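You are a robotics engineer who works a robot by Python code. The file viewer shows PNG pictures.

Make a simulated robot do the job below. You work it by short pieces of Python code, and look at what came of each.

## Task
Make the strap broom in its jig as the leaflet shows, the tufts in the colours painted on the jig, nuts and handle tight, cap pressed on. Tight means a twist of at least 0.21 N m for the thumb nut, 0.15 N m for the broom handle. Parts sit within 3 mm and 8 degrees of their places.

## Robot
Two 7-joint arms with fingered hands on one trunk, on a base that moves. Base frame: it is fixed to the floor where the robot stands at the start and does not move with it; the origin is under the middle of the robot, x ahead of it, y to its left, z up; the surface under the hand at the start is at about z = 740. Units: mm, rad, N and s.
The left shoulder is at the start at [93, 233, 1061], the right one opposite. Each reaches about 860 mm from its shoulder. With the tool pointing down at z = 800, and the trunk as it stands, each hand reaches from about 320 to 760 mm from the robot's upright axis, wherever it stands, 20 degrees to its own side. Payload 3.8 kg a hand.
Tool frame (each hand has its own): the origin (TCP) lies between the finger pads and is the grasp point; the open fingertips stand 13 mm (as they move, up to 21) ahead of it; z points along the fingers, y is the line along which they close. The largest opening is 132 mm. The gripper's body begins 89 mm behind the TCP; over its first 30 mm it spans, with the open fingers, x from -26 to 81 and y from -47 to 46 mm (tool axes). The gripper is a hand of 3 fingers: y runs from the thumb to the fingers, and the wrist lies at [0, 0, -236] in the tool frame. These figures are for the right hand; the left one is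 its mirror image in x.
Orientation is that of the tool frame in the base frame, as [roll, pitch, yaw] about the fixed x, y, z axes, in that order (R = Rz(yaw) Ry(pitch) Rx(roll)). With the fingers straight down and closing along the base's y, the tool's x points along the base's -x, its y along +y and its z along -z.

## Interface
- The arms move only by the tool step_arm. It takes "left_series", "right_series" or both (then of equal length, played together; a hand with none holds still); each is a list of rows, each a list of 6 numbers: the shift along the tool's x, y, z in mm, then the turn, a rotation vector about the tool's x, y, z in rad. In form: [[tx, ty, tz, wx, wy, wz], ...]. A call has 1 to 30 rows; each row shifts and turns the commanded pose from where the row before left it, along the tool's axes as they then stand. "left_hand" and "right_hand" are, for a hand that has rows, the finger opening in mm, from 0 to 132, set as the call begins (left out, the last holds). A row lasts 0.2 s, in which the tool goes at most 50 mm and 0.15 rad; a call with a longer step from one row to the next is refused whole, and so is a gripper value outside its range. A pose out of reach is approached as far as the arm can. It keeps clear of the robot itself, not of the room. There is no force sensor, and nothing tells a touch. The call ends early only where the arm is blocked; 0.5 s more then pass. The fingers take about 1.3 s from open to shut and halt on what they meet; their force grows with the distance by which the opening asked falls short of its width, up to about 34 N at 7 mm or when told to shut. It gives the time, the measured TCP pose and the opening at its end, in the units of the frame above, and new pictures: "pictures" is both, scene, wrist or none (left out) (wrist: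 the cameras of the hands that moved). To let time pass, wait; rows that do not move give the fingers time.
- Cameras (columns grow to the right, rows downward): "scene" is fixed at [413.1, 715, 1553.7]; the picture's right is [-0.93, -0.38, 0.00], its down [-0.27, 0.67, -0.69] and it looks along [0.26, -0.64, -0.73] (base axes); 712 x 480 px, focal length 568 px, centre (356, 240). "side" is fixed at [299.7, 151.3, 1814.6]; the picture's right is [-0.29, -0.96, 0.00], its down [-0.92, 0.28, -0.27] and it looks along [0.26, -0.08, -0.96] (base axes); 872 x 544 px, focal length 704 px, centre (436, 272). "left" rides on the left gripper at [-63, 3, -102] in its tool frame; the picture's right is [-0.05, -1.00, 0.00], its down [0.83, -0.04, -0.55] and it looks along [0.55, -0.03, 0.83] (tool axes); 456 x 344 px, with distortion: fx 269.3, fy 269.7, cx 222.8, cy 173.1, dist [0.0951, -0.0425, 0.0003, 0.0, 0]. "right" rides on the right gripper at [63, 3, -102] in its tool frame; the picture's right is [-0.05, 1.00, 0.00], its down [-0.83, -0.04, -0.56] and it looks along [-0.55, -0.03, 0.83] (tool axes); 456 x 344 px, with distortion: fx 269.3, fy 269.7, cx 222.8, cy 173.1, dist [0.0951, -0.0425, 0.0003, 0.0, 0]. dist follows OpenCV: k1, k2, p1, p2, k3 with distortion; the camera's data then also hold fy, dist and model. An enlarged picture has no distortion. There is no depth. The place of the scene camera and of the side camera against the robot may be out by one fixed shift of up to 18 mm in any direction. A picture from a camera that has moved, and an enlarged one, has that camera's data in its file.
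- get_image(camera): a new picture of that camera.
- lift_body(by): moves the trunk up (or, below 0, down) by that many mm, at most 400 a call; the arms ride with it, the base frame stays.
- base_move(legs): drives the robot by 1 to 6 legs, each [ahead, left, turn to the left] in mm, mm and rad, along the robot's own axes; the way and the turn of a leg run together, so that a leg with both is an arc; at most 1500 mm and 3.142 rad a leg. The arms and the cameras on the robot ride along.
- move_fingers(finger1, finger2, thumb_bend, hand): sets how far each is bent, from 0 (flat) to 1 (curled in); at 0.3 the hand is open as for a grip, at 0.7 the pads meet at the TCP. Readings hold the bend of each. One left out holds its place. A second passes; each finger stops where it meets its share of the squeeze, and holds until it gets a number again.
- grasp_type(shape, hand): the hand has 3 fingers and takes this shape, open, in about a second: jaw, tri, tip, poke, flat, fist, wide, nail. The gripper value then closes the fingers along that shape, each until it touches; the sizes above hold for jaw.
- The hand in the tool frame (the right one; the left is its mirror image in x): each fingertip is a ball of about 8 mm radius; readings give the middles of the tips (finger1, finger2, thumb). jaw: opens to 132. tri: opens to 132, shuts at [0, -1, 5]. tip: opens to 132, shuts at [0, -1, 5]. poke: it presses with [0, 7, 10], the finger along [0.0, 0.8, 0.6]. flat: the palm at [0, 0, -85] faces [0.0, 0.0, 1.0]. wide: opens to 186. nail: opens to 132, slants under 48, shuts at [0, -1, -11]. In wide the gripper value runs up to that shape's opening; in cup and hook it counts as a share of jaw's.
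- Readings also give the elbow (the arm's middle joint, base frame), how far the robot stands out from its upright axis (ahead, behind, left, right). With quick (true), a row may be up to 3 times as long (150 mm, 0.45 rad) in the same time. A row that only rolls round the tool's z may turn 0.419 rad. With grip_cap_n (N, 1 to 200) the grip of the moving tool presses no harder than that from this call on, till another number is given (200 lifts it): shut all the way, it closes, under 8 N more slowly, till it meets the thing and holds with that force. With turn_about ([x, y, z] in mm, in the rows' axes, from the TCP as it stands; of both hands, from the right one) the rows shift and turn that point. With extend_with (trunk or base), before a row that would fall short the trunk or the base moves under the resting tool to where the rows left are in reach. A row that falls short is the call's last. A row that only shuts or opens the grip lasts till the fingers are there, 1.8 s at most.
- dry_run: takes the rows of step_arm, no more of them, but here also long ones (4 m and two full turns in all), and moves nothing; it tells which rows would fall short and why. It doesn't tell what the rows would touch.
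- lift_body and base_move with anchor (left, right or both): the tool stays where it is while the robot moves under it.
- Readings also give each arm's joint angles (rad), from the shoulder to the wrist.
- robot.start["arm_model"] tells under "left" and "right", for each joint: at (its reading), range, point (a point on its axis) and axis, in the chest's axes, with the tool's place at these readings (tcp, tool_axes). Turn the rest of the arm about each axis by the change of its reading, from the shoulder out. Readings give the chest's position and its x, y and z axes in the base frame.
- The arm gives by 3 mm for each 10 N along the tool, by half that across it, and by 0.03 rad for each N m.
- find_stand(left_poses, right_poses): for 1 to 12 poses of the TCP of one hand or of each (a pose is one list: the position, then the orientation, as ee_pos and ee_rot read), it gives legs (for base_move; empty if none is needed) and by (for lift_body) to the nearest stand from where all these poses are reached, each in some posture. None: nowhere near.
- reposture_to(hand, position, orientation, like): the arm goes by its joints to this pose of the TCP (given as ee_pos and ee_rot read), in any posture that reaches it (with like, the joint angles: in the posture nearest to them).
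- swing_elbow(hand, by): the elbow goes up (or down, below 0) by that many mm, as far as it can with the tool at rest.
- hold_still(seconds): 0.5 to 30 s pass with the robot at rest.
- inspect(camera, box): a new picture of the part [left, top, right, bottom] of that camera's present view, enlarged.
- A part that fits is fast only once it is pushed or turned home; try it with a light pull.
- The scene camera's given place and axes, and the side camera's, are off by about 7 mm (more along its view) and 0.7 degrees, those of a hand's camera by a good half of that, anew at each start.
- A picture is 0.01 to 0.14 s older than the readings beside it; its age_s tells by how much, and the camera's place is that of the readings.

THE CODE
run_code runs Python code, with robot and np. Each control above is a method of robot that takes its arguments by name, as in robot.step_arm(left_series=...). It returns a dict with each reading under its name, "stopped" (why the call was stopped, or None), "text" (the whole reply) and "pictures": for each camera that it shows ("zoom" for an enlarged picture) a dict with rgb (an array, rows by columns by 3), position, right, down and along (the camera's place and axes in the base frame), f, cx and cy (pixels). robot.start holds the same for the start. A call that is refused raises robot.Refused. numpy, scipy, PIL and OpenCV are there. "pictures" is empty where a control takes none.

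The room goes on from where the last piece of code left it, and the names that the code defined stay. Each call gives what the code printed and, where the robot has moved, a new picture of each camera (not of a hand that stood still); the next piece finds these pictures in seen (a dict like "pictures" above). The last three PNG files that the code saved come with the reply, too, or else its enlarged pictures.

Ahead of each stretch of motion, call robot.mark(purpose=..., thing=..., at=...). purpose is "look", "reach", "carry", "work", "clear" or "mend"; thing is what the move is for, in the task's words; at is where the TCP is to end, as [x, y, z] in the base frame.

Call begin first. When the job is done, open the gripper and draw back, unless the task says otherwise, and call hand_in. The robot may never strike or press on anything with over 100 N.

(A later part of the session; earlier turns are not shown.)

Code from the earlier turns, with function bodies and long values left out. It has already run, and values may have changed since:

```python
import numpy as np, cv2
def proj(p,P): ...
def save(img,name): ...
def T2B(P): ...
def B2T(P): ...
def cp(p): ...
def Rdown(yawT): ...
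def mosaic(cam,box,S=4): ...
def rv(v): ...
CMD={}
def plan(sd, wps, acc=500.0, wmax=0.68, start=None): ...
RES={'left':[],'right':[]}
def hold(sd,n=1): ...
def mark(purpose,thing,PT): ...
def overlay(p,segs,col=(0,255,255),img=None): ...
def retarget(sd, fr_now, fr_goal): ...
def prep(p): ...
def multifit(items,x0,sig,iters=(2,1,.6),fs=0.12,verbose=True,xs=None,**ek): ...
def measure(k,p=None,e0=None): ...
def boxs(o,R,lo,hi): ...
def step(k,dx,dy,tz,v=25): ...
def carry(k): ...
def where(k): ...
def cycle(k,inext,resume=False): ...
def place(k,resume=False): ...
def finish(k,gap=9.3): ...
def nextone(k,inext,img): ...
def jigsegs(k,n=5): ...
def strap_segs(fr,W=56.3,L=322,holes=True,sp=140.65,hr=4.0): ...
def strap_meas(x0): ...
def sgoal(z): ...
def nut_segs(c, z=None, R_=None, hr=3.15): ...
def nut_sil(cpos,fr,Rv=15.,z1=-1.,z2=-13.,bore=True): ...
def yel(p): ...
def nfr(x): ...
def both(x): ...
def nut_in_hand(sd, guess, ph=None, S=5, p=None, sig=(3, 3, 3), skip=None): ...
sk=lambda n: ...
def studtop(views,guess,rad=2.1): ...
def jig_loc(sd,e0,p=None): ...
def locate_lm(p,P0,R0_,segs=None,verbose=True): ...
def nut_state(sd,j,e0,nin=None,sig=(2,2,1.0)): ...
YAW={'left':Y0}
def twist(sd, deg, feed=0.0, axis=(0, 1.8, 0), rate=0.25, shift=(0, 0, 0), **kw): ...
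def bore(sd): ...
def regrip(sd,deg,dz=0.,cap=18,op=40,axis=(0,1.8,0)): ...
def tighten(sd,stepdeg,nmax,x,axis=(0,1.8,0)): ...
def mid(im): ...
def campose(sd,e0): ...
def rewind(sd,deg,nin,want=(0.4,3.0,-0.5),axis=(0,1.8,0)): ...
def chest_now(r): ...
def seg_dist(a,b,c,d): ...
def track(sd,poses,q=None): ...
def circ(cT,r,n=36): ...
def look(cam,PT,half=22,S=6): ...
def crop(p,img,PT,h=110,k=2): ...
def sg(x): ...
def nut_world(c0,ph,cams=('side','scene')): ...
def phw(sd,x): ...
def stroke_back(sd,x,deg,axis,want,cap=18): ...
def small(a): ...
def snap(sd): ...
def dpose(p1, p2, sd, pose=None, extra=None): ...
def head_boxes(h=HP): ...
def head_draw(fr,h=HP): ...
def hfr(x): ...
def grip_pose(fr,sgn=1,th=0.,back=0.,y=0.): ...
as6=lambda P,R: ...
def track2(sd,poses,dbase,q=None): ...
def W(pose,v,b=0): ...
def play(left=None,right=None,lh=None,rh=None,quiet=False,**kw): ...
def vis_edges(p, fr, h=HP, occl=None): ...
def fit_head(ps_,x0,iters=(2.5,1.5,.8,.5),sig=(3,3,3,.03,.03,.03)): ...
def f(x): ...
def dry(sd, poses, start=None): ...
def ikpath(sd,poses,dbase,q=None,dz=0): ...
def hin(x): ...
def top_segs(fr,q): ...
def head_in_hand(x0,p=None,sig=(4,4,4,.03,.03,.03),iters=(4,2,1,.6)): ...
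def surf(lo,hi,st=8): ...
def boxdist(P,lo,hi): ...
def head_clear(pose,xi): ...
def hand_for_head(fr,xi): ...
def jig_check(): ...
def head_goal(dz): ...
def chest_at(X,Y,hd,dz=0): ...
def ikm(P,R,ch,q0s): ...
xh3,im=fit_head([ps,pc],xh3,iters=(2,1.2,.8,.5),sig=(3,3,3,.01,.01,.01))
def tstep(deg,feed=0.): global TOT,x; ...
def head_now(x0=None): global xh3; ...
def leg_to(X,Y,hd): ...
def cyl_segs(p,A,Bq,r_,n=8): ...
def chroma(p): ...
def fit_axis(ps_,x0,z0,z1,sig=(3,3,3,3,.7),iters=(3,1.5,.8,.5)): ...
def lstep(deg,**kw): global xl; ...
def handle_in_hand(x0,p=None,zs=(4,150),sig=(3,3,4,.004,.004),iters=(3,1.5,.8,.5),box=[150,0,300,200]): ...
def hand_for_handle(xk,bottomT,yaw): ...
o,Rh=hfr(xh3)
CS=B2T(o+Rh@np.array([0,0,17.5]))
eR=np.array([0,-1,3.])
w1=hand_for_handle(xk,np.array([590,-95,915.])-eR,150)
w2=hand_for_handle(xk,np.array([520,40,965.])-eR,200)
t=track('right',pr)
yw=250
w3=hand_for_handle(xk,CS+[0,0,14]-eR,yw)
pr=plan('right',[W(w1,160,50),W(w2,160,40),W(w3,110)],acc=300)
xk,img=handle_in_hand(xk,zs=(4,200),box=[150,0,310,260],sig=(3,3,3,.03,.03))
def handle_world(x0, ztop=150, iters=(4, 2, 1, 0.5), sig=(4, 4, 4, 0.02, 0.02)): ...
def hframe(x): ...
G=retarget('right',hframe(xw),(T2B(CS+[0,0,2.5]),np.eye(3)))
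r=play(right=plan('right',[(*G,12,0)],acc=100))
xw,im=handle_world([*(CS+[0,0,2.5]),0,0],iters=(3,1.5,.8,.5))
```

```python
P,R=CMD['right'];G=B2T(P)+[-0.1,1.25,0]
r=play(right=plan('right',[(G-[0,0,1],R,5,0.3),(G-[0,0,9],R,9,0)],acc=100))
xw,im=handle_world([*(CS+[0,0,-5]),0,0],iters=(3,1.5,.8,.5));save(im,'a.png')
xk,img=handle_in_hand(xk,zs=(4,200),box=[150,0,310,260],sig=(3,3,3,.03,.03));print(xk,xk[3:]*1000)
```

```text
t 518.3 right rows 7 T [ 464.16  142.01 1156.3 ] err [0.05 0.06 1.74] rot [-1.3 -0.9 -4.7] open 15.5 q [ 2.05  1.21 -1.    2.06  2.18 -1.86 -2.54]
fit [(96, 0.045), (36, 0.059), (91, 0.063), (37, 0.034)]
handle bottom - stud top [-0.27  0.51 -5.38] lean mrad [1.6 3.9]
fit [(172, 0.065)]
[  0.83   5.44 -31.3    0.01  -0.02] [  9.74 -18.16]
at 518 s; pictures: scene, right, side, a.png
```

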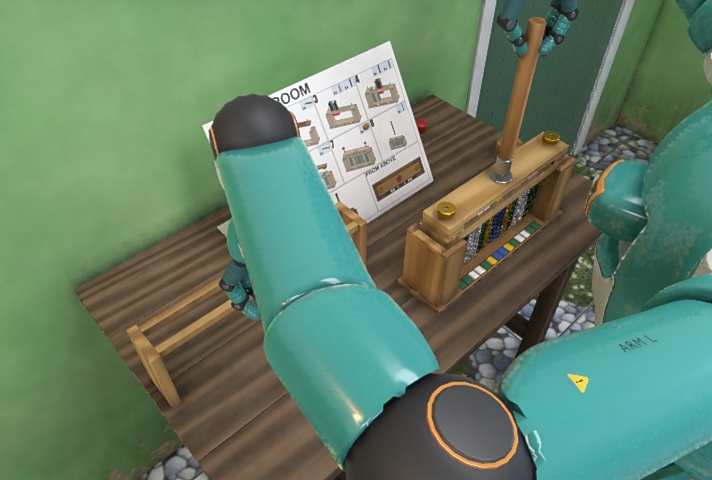

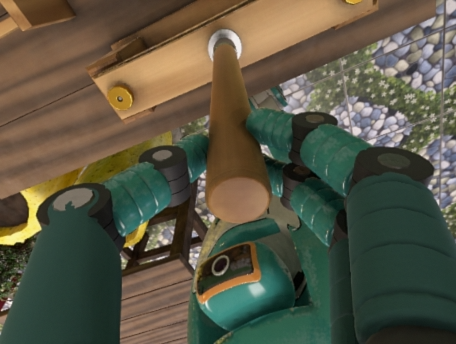

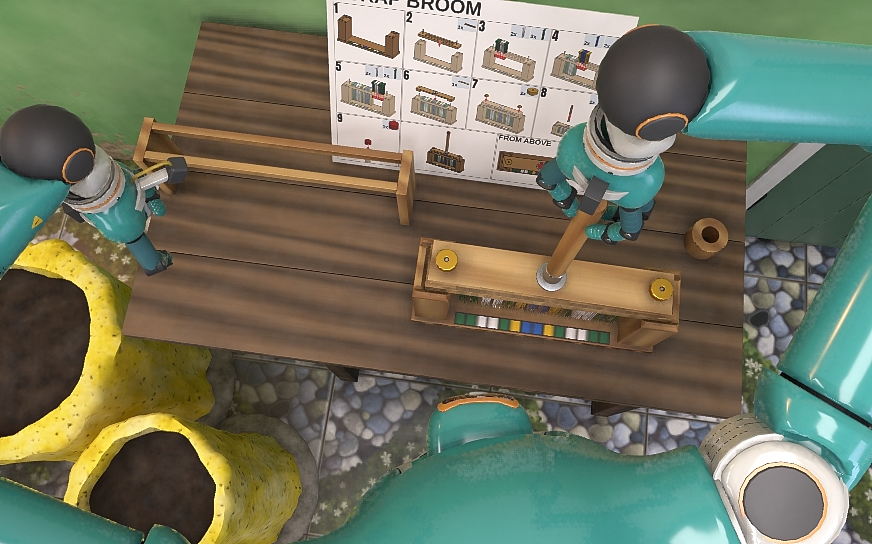

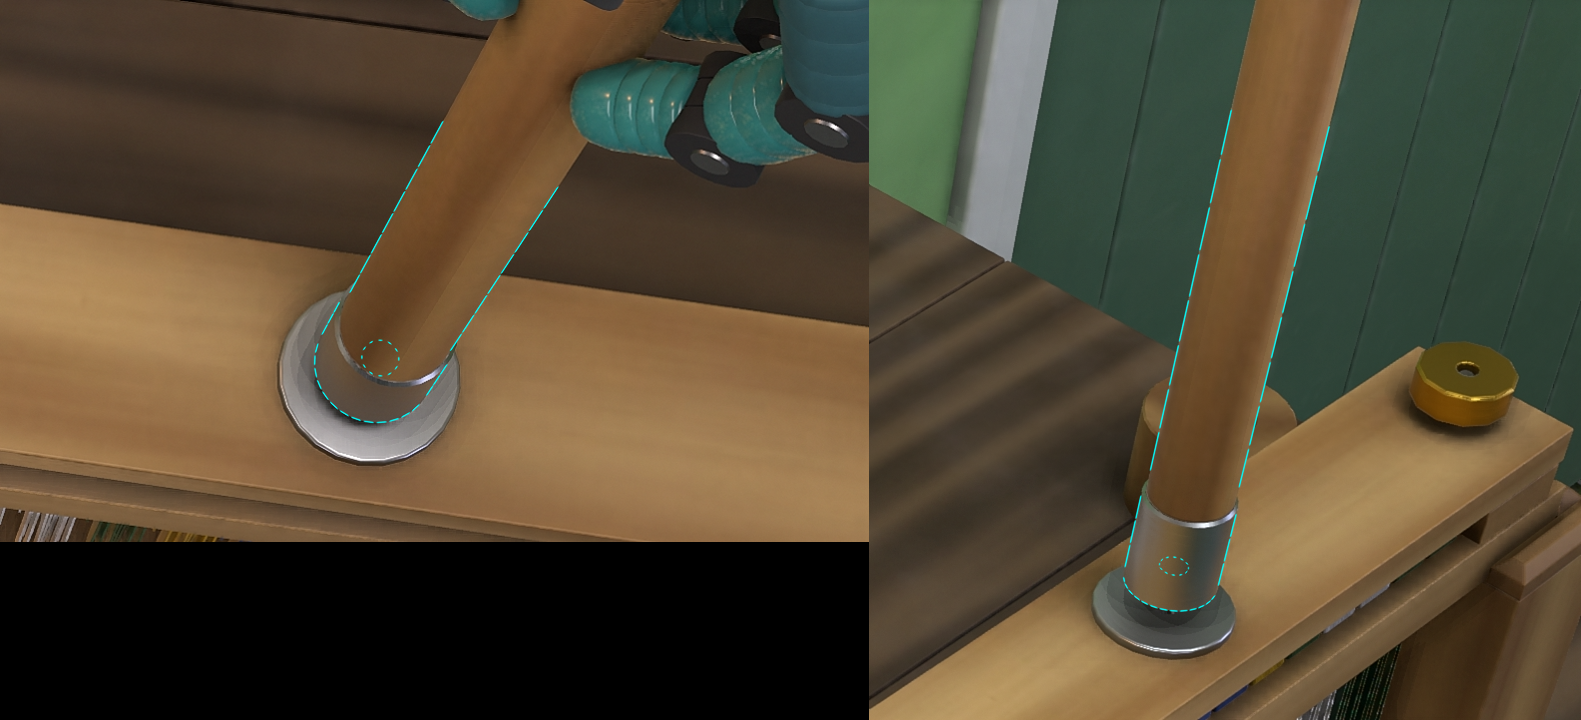

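```python
P,R=CMD['right'];G=B2T(P)+[-0.1,-0.6,-5.5]
r=play(right=plan('right',[(G,R,8,0)],acc=100))
xw,im=handle_world([*(CS+[0,0,-9.5]),0,0],iters=(3,1.5,.8,.5));save(im,'a.png')
xk,img=handle_in_hand(xk,zs=(4,200),box=[150,0,310,260],sig=(3,3,3,.03,.03));print(xk,xk[3:]*1000)
```

```text
t 519.2 right rows 4 T [ 464.67  142.58 1152.3 ] err [0.65 1.23 3.24] rot [ 0.5 -4.7 -4.8] open 15.5 q [ 2.04  1.22 -1.    2.07  2.17 -1.85 -2.54]
fit [(94, 0.036), (32, 0.102), (88, 0.063), (41, 0.032)]
handle bottom - stud top [-0.05  1.   -8.37] lean mrad [0.3 0.7]
fit [(170, 0.062)]
[  0.9    5.48 -31.69   0.01  -0.02] [  9.7  -19.62]
at 520 s; pictures: scene, right, side, a.png
```

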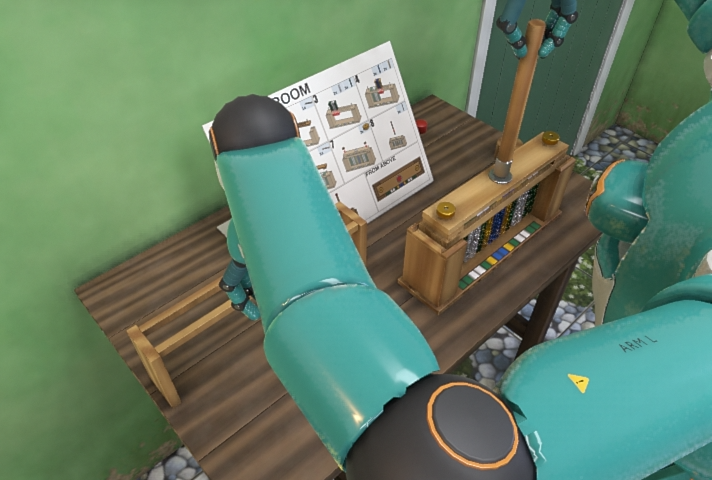

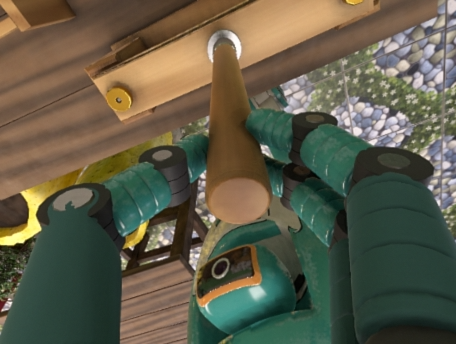

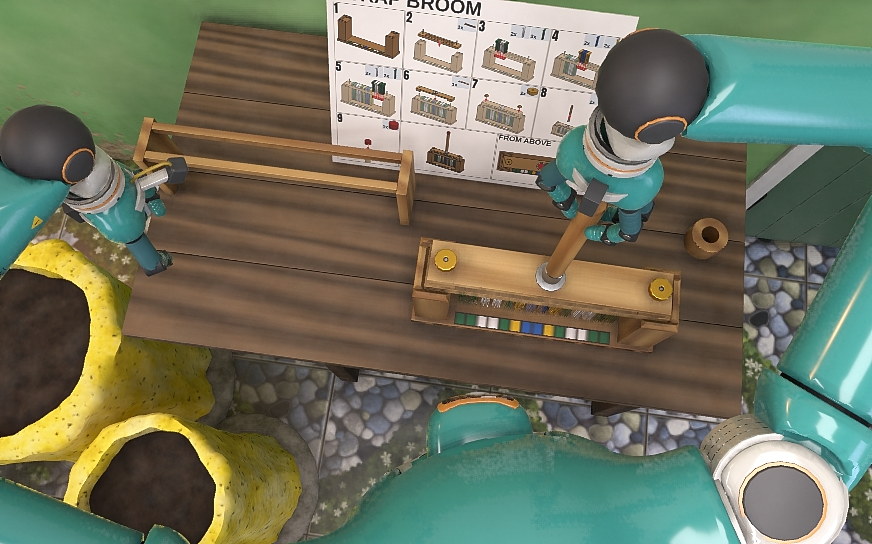

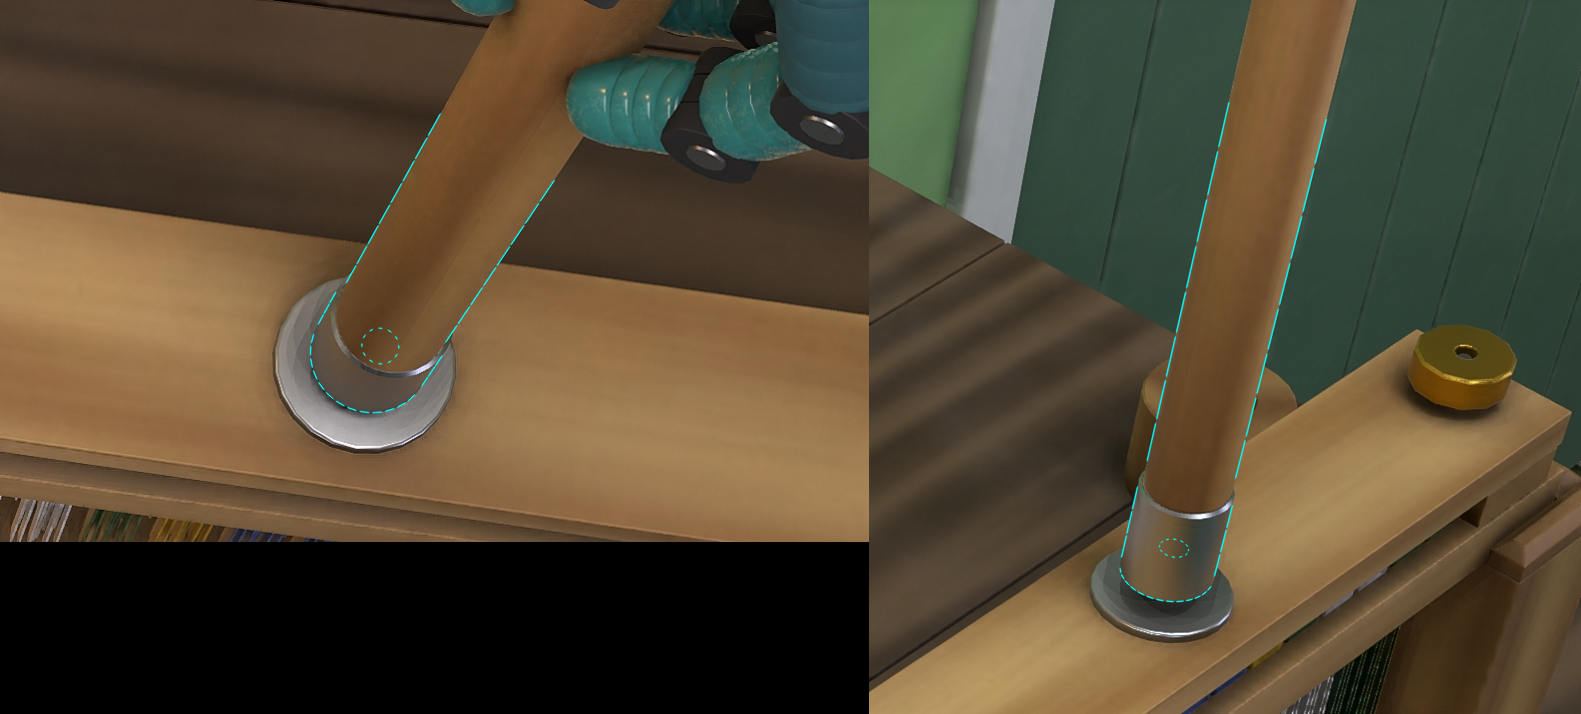

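```python
mark('work','broom handle',B2T(CMD['right'][0])-[0,0,5])
AXH=(xk[0]-xk[2]*xk[3],xk[1]-xk[2]*xk[4]-0.2,0);print(AXH)
h0=mosaic('right',[180,150,290,235],5)['rgb']
r=twist('right',310,feed=1.0,axis=AXH,rate=0.22,shift=(0.2,-0.6,0));TOT=310
xw,im=handle_world([*(CS+[0,0,-9.5]),0,0],iters=(3,1.5,.8,.5));save(im,'a.png')
xk,img=handle_in_hand(xk,zs=(4,200),box=[150,0,310,260],sig=(3,3,3,.03,.03));print(xk,xk[3:]*1000,r['right_fingertips'])
save(np.hstack([h0,mosaic('right',[180,150,290,235],5)['rgb']]),'b.png');head_now();
```

```text
(np.float64(1.2061315683900184), np.float64(4.659188563230768), 0)
t 525.1 right rows 26 T [ 461.33  139.58 1151.3 ] err [0.95 0.19 3.24] rot [  0.5  -6.9 -10.4] open 15.7 q [ 2.66  1.29 -1.79  2.1   2.31 -1.51  2.64]
fit [(88, 0.017), (33, 0.134), (93, 0.054), (38, 0.049)]
handle bottom - stud top [-0.18  0.27 -9.52] lean mrad [ 2.  -2.3]
fit [(161, 0.019)]
[  0.93   6.07 -31.76   0.01  -0.02] [  8.33 -24.55] [[12.5, 18.4, 4.8], [-12.1, 15.7, 5.7], [-0.7, -13.5, 3.2]]
fit [(396, 0.068), (425, 0.163)]
head [464.56 137.23 915.38] [ -0.5  -1.9 -12.7]
at 525 s; pictures: scene, right, side, a.png, b.png
```

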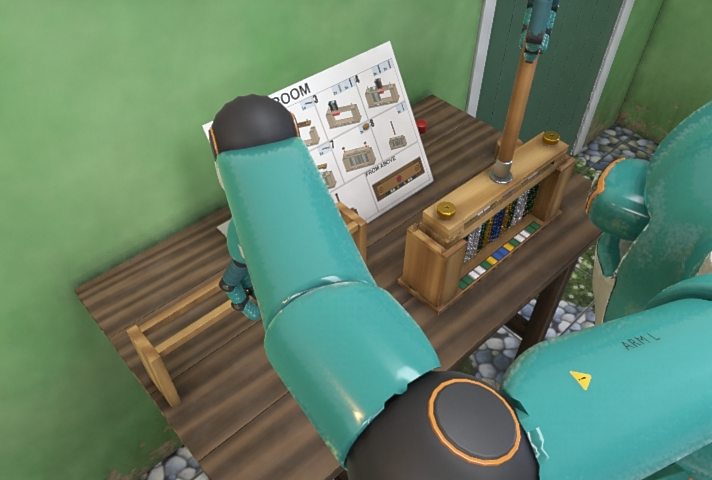

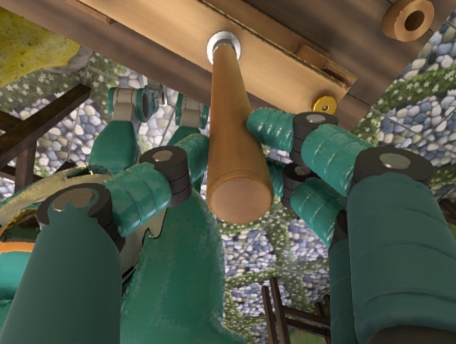

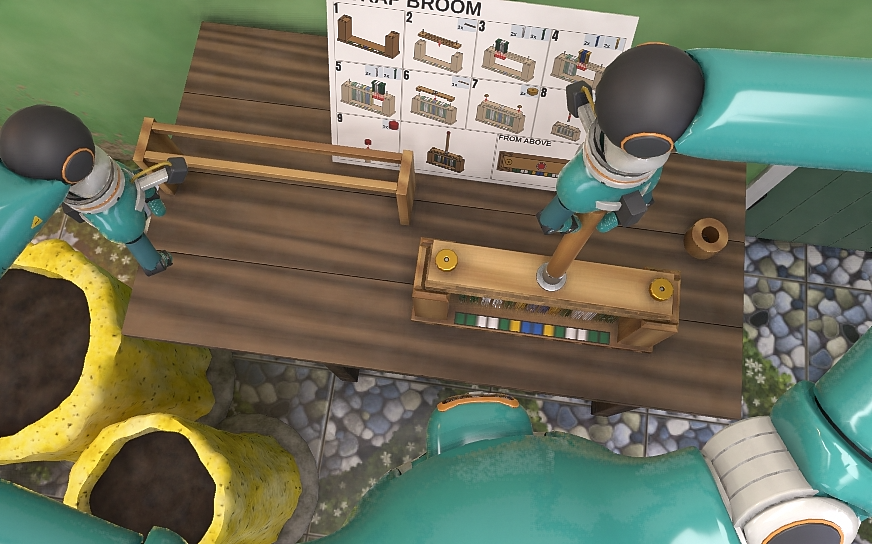

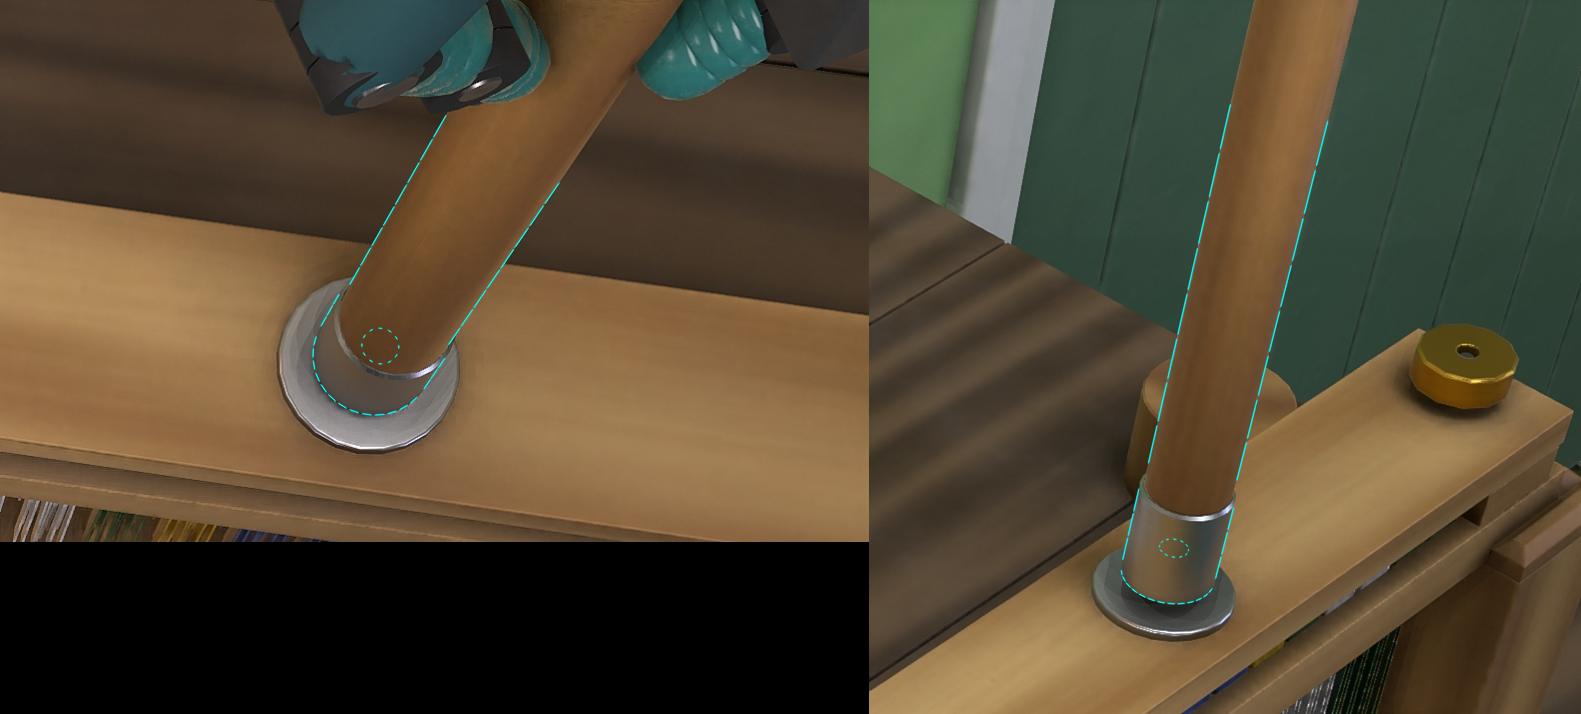

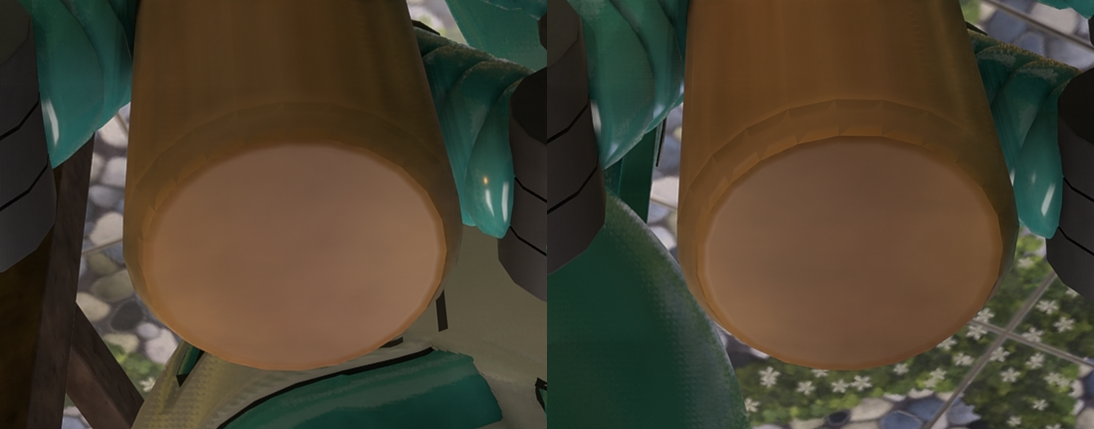

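```python
r=play(right=hold('right'),rh=50)
xk,img=handle_in_hand(xk,zs=(4,200),box=[150,0,310,260],sig=(3,3,3,.03,.03));print(xk,xk[3:]*1000,r['right_fingertips'])
xw,im=handle_world([*(CS+[0,0,-9.5]),0,0],iters=(3,1.5,.8,.5));save(img,'a.png')
def hrewind(deg,xk,want=(0.6,3.6,-31),rate=0.33):
    # turn back about the handle's axis, coming upright and centred on the way
    P,R=CMD['right'];D=np.array([xk[3],xk[4],1.]);c_t=xk[:3]-xk[2]*D;c=P+R@c_t;w_t=np.array([want[0],want[1],0]);dz=want[2]-xk[2]
    ax=np.cross([0,0,1.],D/np.linalg.norm(D));n=int(np.ceil(abs(np.radians(deg))/rate))+1
    w=np.ones(n);w[0]=w[-1]=0.5;u=np.cumsum(w)/w.sum();poses=[]
    for s_ in u:
        k=min(1,s_*3);Rn=rv([0,0,np.radians(deg)*s_])@R@rv(ax*k*.85);poses.append((c+[0,0,dz*k]-Rn@(c_t*(1-k)+w_t*k),Rn))
    YAW['right']+=deg;return poses
y0=YAW['right'];pr=hrewind(325,xk);YAW['right']=y0
print(dry('right',pr));print([l for l in r['text'].split('\n') if 'allow' in l or 'elbow' in l])
```

```text
t 526.4 right rows 1 T [ 460.73  138.74 1150.5 ] err [ 0.35 -0.65  2.44] rot [ 1.4 -6.4 -6.4] open 50.8 q [ 2.65  1.29 -1.79  2.11  2.3  -1.51  2.64]
fit [(177, 0.024)]
[  1.25   5.56 -33.16   0.01  -0.02] [  8.73 -23.7 ] [[12.2, 32.7, 5.0], [-12.0, 33.2, 4.5], [0.3, -33.6, 3.8]]
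fit [(83, 0.013), (31, 0.121), (94, 0.059), (40, 0.052)]
handle bottom - stud top [-0.16  0.24 -9.55] lean mrad [ 2.1 -1.3]
every row is in reach
right fingertips at the last pose, as now bent (base frame): [[473.0, -106.0, 1148.0], [452.0, -94.0, 1148.0], [496.0, -42.0, 1149.0]]
['left_elbow: [422.2, 583.9, 1256.9]', 'right_elbow: [334.4, -326.9, 1391.5]', "right joints allow a turn about the tool's z of: [0.524, -5.934]"]
at 526 s; pictures: scene, right, side, a.png
```

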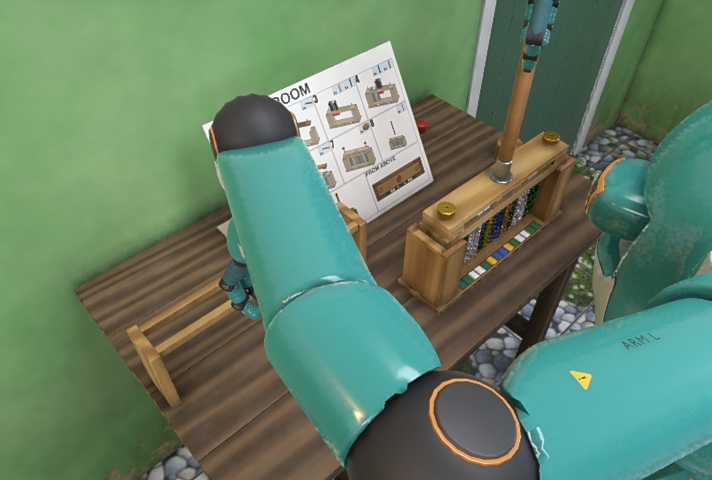

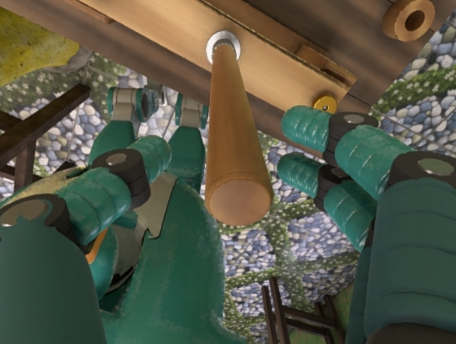

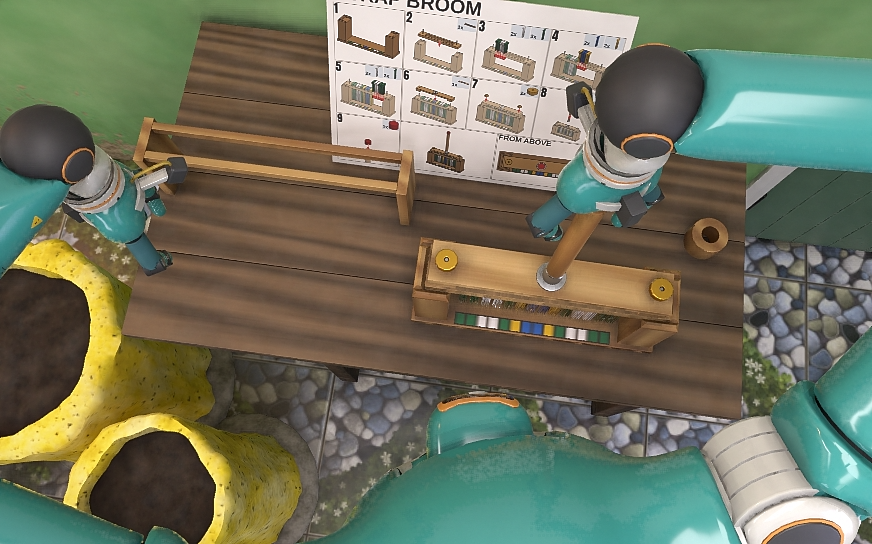

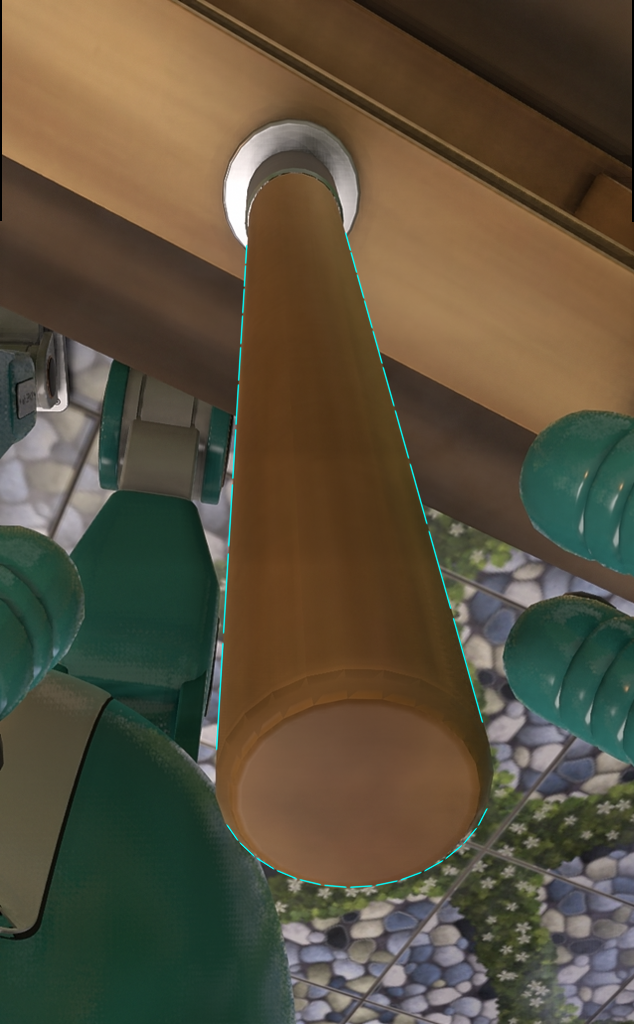

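```python
r=play(right=hrewind(320,xk),quick=True)
xk,img=handle_in_hand([0.6,3.6,-31,0,0],zs=(4,200),box=[150,0,310,260],sig=(3,3,3,.03,.03));print(xk,xk[3:]*1000,r['right_fingertips']);save(img,'a.png')
xw,im=handle_world([*(CS+[0,0,-9.5]),0,0],iters=(3,1.5,.8,.5))
print([l for l in r['text'].split('\n') if 'allow' in l or 'elbow' in l])
```

```text
t 530.4 right rows 18 T [ 463.92  139.47 1154.1 ] err [-0.21 -0.21  3.79] rot [-2.2 -0.5 -1.4] open 50.8 q [ 2.05  1.23 -0.97  2.08  2.18 -1.86 -2.7 ]
fit [(180, 0.035)]
[ -0.28   3.34 -29.12   0.    -0.  ] [ 2.25 -3.36] [[12.2, 32.7, 5.0], [-12.0, 33.2, 4.5], [0.3, -33.6, 3.8]]
fit [(84, 0.016), (31, 0.104), (85, 0.059), (40, 0.046)]
handle bottom - stud top [-0.15  0.23 -9.56] lean mrad [ 2.  -1.3]
['left_elbow: [423.3, 584.7, 1255.2]', 'right_elbow: [406.5, -342.7, 1290.3]', "right joints allow a turn about the tool's z of: [6.109, -0.349]"]
at 530 s; pictures: scene, right, side, a.png
```

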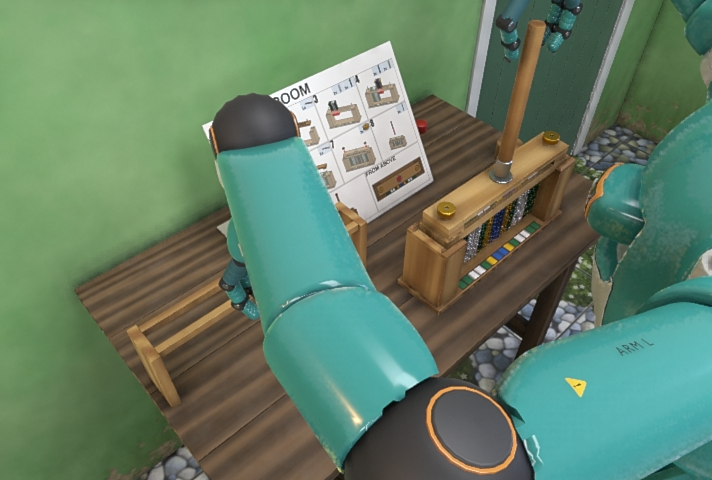

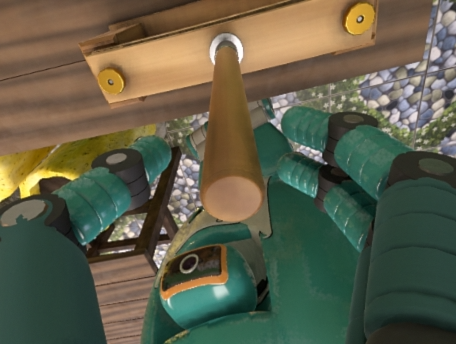

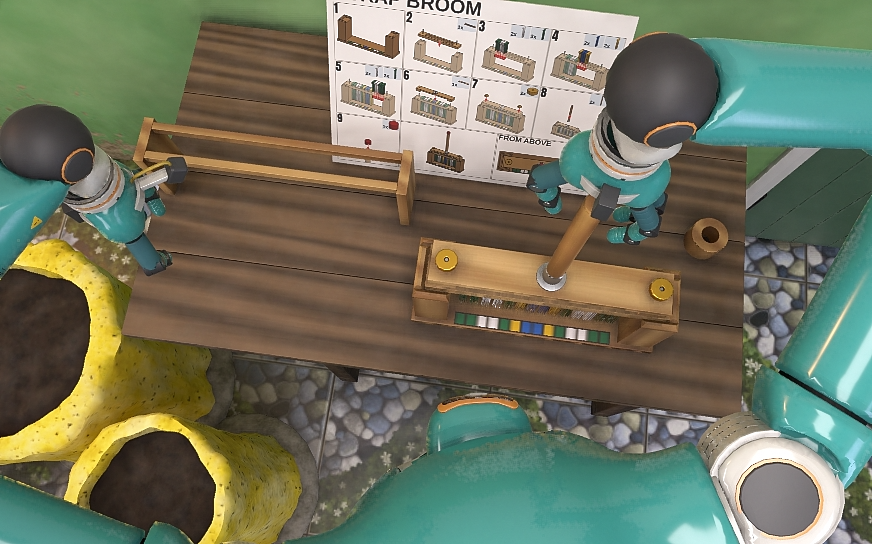

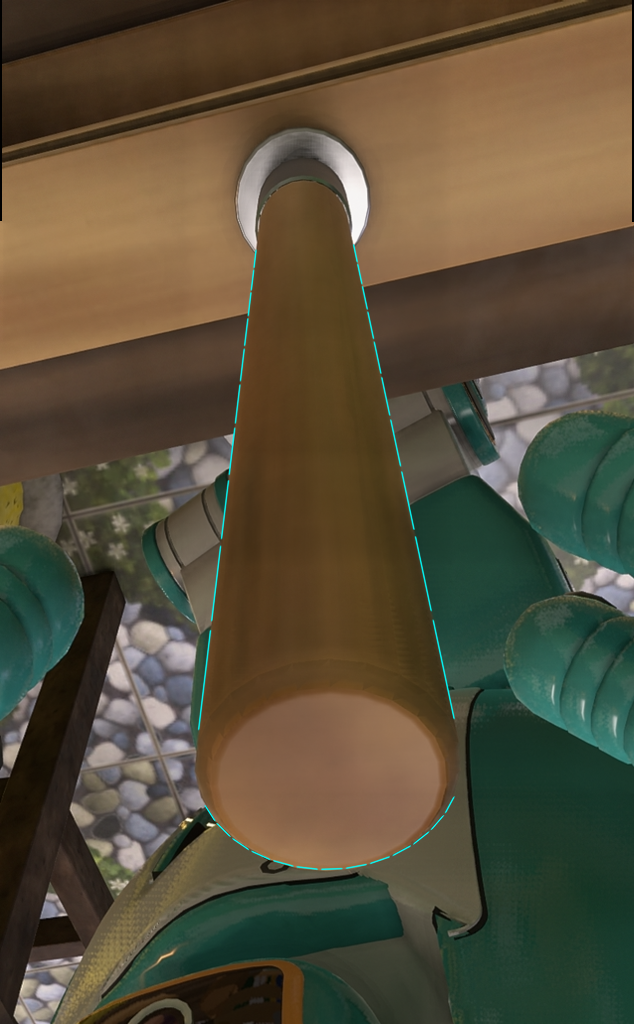

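```python
HK=dict(zs=(4,200),box=[150,0,310,260],sig=(3,3,3,.03,.03))
def hgrip(cap=25):
    global xk,xw
    r=play(right=hold('right'),rh=0,grip_cap_n=cap,quiet=True)
    xk,img=handle_in_hand(xk,**HK);print(' gripped',xk[:3],(xk[3:]*1000).round(1),r['right_opening'],r['right_fingertips'],'rot',RES['right'][-1][3:].round(1))
    xw,im=handle_world(xw,iters=(3,1.5,.8,.5))
    assert 11<r['right_opening']<21 and np.abs(xw[3:]).max()<.025
def hturn(deg,rate=0.22,pitch=1.35):
    global xk,xw,TOT,imw
    ax=(xk[0]-xk[2]*xk[3],xk[1]-xk[2]*xk[4]-0.2,0);sh=np.r_[-(xw[3:5]-[.002,-.001])*225,0]
    r=twist('right',deg,feed=pitch*deg/360,axis=ax,rate=rate,shift=sh);TOT+=deg
    xw,imw=handle_world(xw-[0,0,pitch*deg/360,0,0],iters=(3,1.5,.8,.5))
    xk,img=handle_in_hand(xk,**HK);print(' turned',TOT,xk[:3],(xk[3:]*1000).round(1),r['right_fingertips'])
    assert np.abs(xw[3:]).max()<.025
def hopen():
    global xk,xw
    p1=snap('right');r=play(right=hold('right'),rh=50,quiet=True);p2=snap('right');d=dpose(p1,p2,'right')
    xk,img=handle_in_hand(xk,**HK);print(' open',xk[:3],(xk[3:]*1000).round(1),r['right_opening'])
    xw,im=handle_world(xw,iters=(3,1.5,.8,.5))
    assert r['right_opening']>45 and np.abs(xw[3:]).max()<.012 and abs(xk[0])<4 and -1<xk[1]<8
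    return d
def hback(deg):
    global xk
    r=play(right=hrewind(deg,xk,want=(0.3,3.8,-31)),quick=True)
    xk,img=handle_in_hand([0.3,3.8,-31,0,0],**HK);print(' rewound',xk[:3],(xk[3:]*1000).round(1))
    assert abs(xk[0])<3 and 1<xk[1]<7
import io,contextlib
def quietly(f,*a,**k):
    b=io.StringIO()
    try:
        with contextlib.redirect_stdout(b): return f(*a,**k)
    finally: print('\n'.join(l for l in b.getvalue().split('\n') if l and not l.startswith('fit')))
quietly(hgrip);quietly(hturn,320);quietly(hopen);save(imw,'a.png')
```

```text
gripped [ -0.21   3.18 -29.9 ] [ 2.7 -3.7] 17.7 [[12.1, 16.1, 4.7], [-11.6, 16.0, 4.8], [-0.2, -16.5, 2.7]] rot [-3.4 -1.3 -7.4]
handle bottom - stud top [-0.15  0.22 -9.57] lean mrad [ 2.3 -1. ]
t 538.8 right rows 27 T [ 463.4   138.23 1151.9 ] err [ 1.27 -1.19  2.79] rot [-4.9 -3.7 -4.5] open 16.8 q [ 2.68  1.31 -1.77  2.1   2.32 -1.53  2.63]
handle bottom - stud top [ -0.28   0.1  -10.82] lean mrad [ 2.8 -0.1]
 turned 630 [ -0.3    3.41 -29.97] [ 5.4 -6.8] [[12.0, 15.4, 3.6], [-12.3, 15.0, 4.9], [-0.1, -15.2, 3.8]]
 dpose: shift [-0.61  0.66  0.51] rot mrad [0.6 0.1 0.4] {'s': 11, 'f': 362, 't': 2, 'j': 2} of 435
 open [ -0.33   4.37 -29.28] [ 6.2 -6.3] 50.3
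handle bottom - stud top [ -0.29   0.1  -10.83] lean mrad [ 2.5 -0.8]
at 541 s; pictures: scene, right, side, a.png
```

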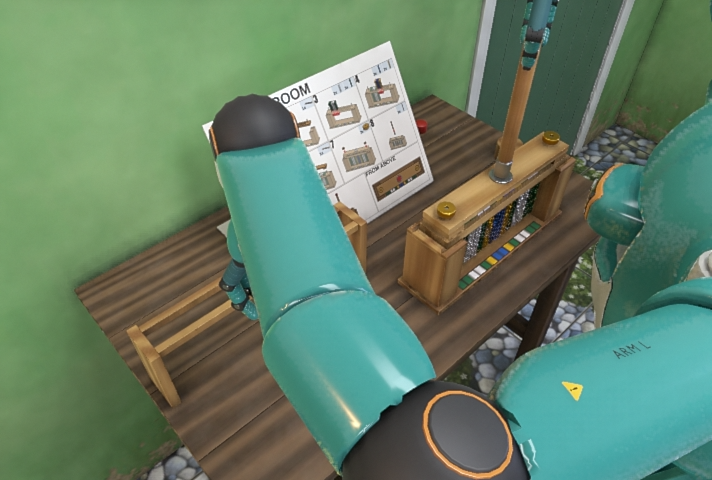

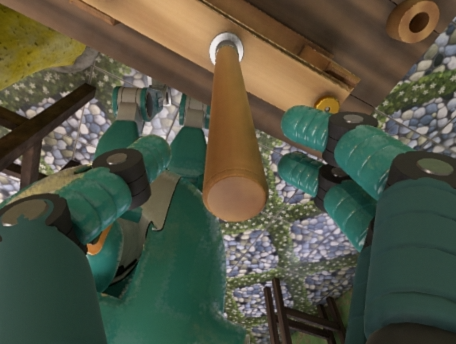

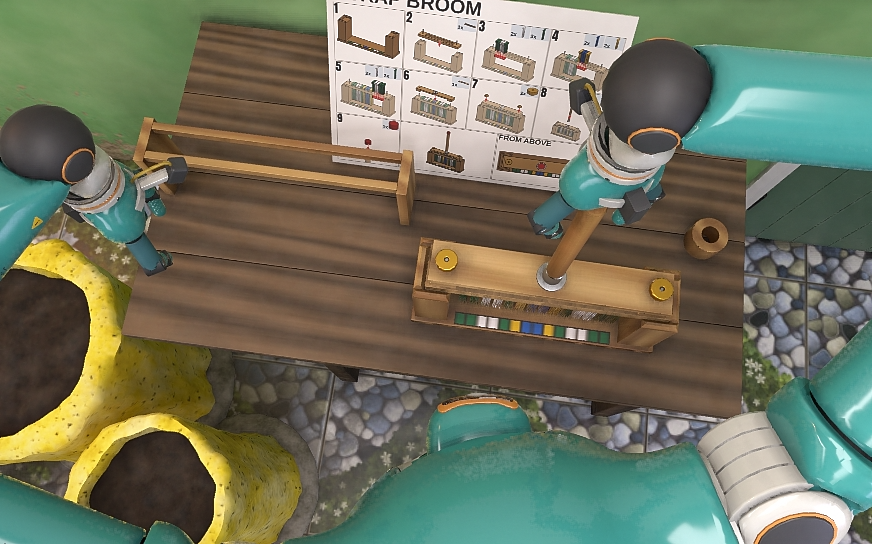

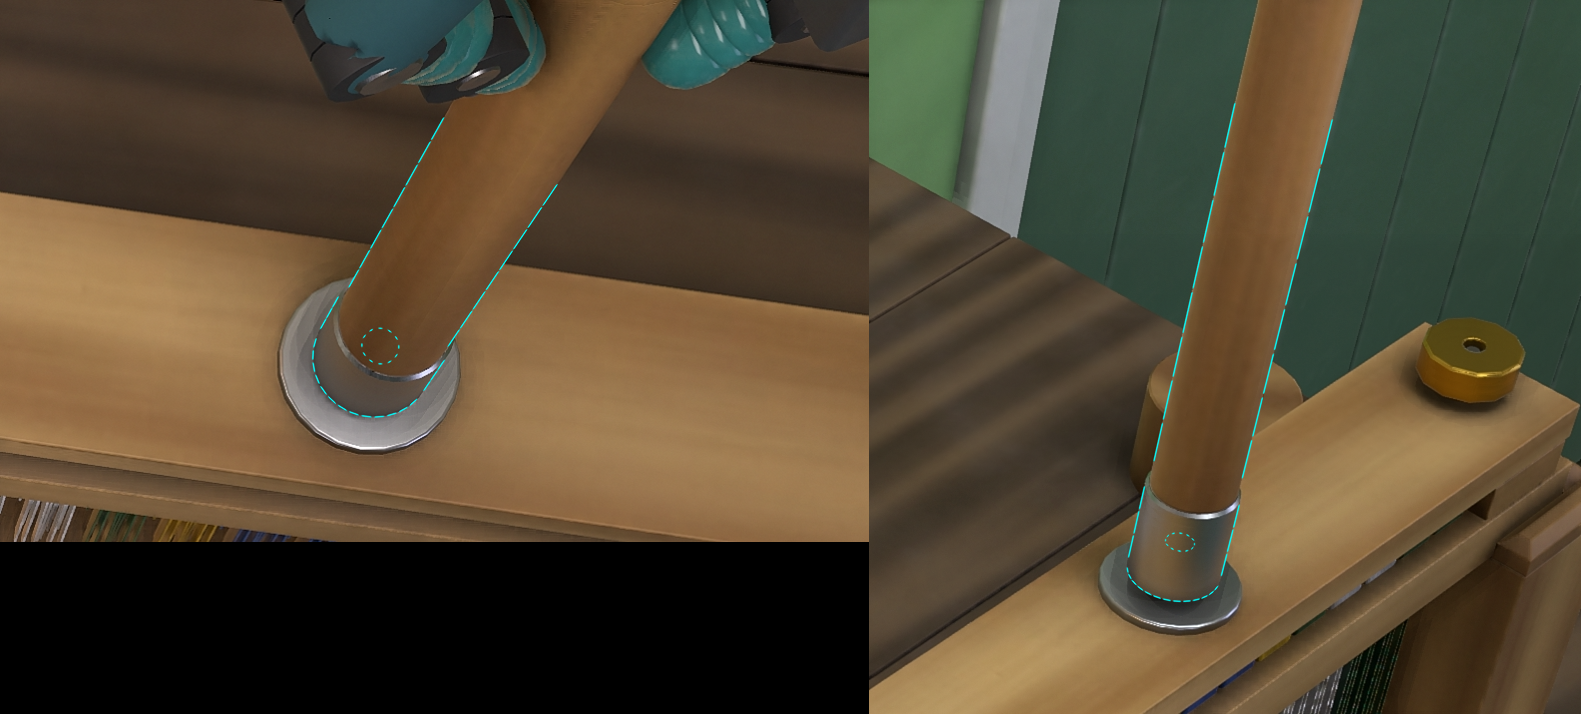

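```python
for k in range(2):
    z0=xw[2]
    quietly(hback,320);quietly(hgrip);quietly(hturn,320,pitch=1.5);d=quietly(hopen)
    if z0-xw[2]<0.9 or d[5]<-0.003: break
save(imw,'a.png');quietly(head_now);
```

```text
t 544.8 right rows 18 T [ 464.52  138.2  1150.7 ] err [ 0.06 -1.32  3.3 ] rot [-3.1 -4.1 -3.4] open 50.3 q [ 2.    1.21 -0.89  2.09  2.16 -1.9  -2.67]
 rewound [ -0.55   2.27 -30.65] [-2.5  3.1]
 gripped [ -0.79   2.47 -30.8 ] [-2.4  2.3] 16.3 [[11.7, 15.0, 4.6], [-11.9, 15.9, 5.8], [0.3, -17.0, 3.2]] rot [-1.1 -4.5 -8.4]
handle bottom - stud top [ -0.29   0.11 -10.81] lean mrad [ 2.4 -1.4]
t 552.5 right rows 27 T [ 462.19  139.87 1149.7 ] err [-0.5  -0.04  3.63] rot [ -4.2   0.4 -10.5] open 15.8 q [ 2.65  1.32 -1.74  2.11  2.31 -1.53  2.65]
handle bottom - stud top [ -0.29   0.01 -12.17] lean mrad [-1.2  0. ]
 turned 950 [ -1.14   3.   -31.24] [5.5 1.1] [[12.4, 14.6, 3.8], [-11.9, 15.9, 5.8], [-0.1, -14.9, 5.1]]
 dpose: shift [-0.02 -0.02 -0.65] rot mrad [-0.  -0.3  3.7] {'f': 316, 's': 17, 't': 8, 'j': 4} of 390
 open [ -0.67   3.16 -31.76] [4.6 0.6] 50.4
handle bottom - stud top [ -0.25   0.03 -12.17] lean mrad [1.1 0.1]
t 557.9 right rows 18 T [ 464.36  139.23 1150.2 ] err [ 0.18 -1.45  3.37] rot [-2.5 -4.4 -3.4] open 50.6 q [ 2.01  1.21 -0.9   2.1   2.16 -1.89 -2.67]
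 rewound [ -0.19   3.61 -30.94] [-7.1  2.1]
 gripped [ -0.71   3.45 -31.43] [-6.   3.3] 16.7 [[12.6, 15.7, 5.2], [-12.5, 17.3, 5.7], [-0.6, -14.9, 4.5]] rot [-0.6 -4.7 -8.4]
handle bottom - stud top [ -0.24   0.02 -12.19] lean mrad [0.8 0.2]
t 566.2 right rows 27 T [ 461.38  139.93 1145.7 ] err [-0.71 -0.7   0.2 ] rot [-4.4 -2.2 -7.5] open 14.9 q [ 2.65  1.32 -1.74  2.12  2.3  -1.51  2.65]
handle bottom - stud top [ -0.53  -0.02 -13.4 ] lean mrad [-6.6 -0.2]
 turned 1270 [ -1.39   3.93 -33.97] [5.8 2.7] [[11.7, 15.6, 4.5], [-12.5, 17.3, 5.7], [0.5, -14.0, 3.9]]
 dpose: shift [-0.24  0.19  0.79] rot mrad [ 0.7 -0.9 -0.2] {'f': 328, 's': 16, 't': 10, 'j': 4} of 411
 open [  0.53   5.06 -32.94] [-1.8 -0.3] 50.0
handle bottom - stud top [ -0.24   0.02 -13.39] lean mrad [ 1.6 -0.3]
head [464.45 137.09 915.37] [ -0.4  -2.1 -12.8]
at 568 s; pictures: scene, right, side, a.png
```

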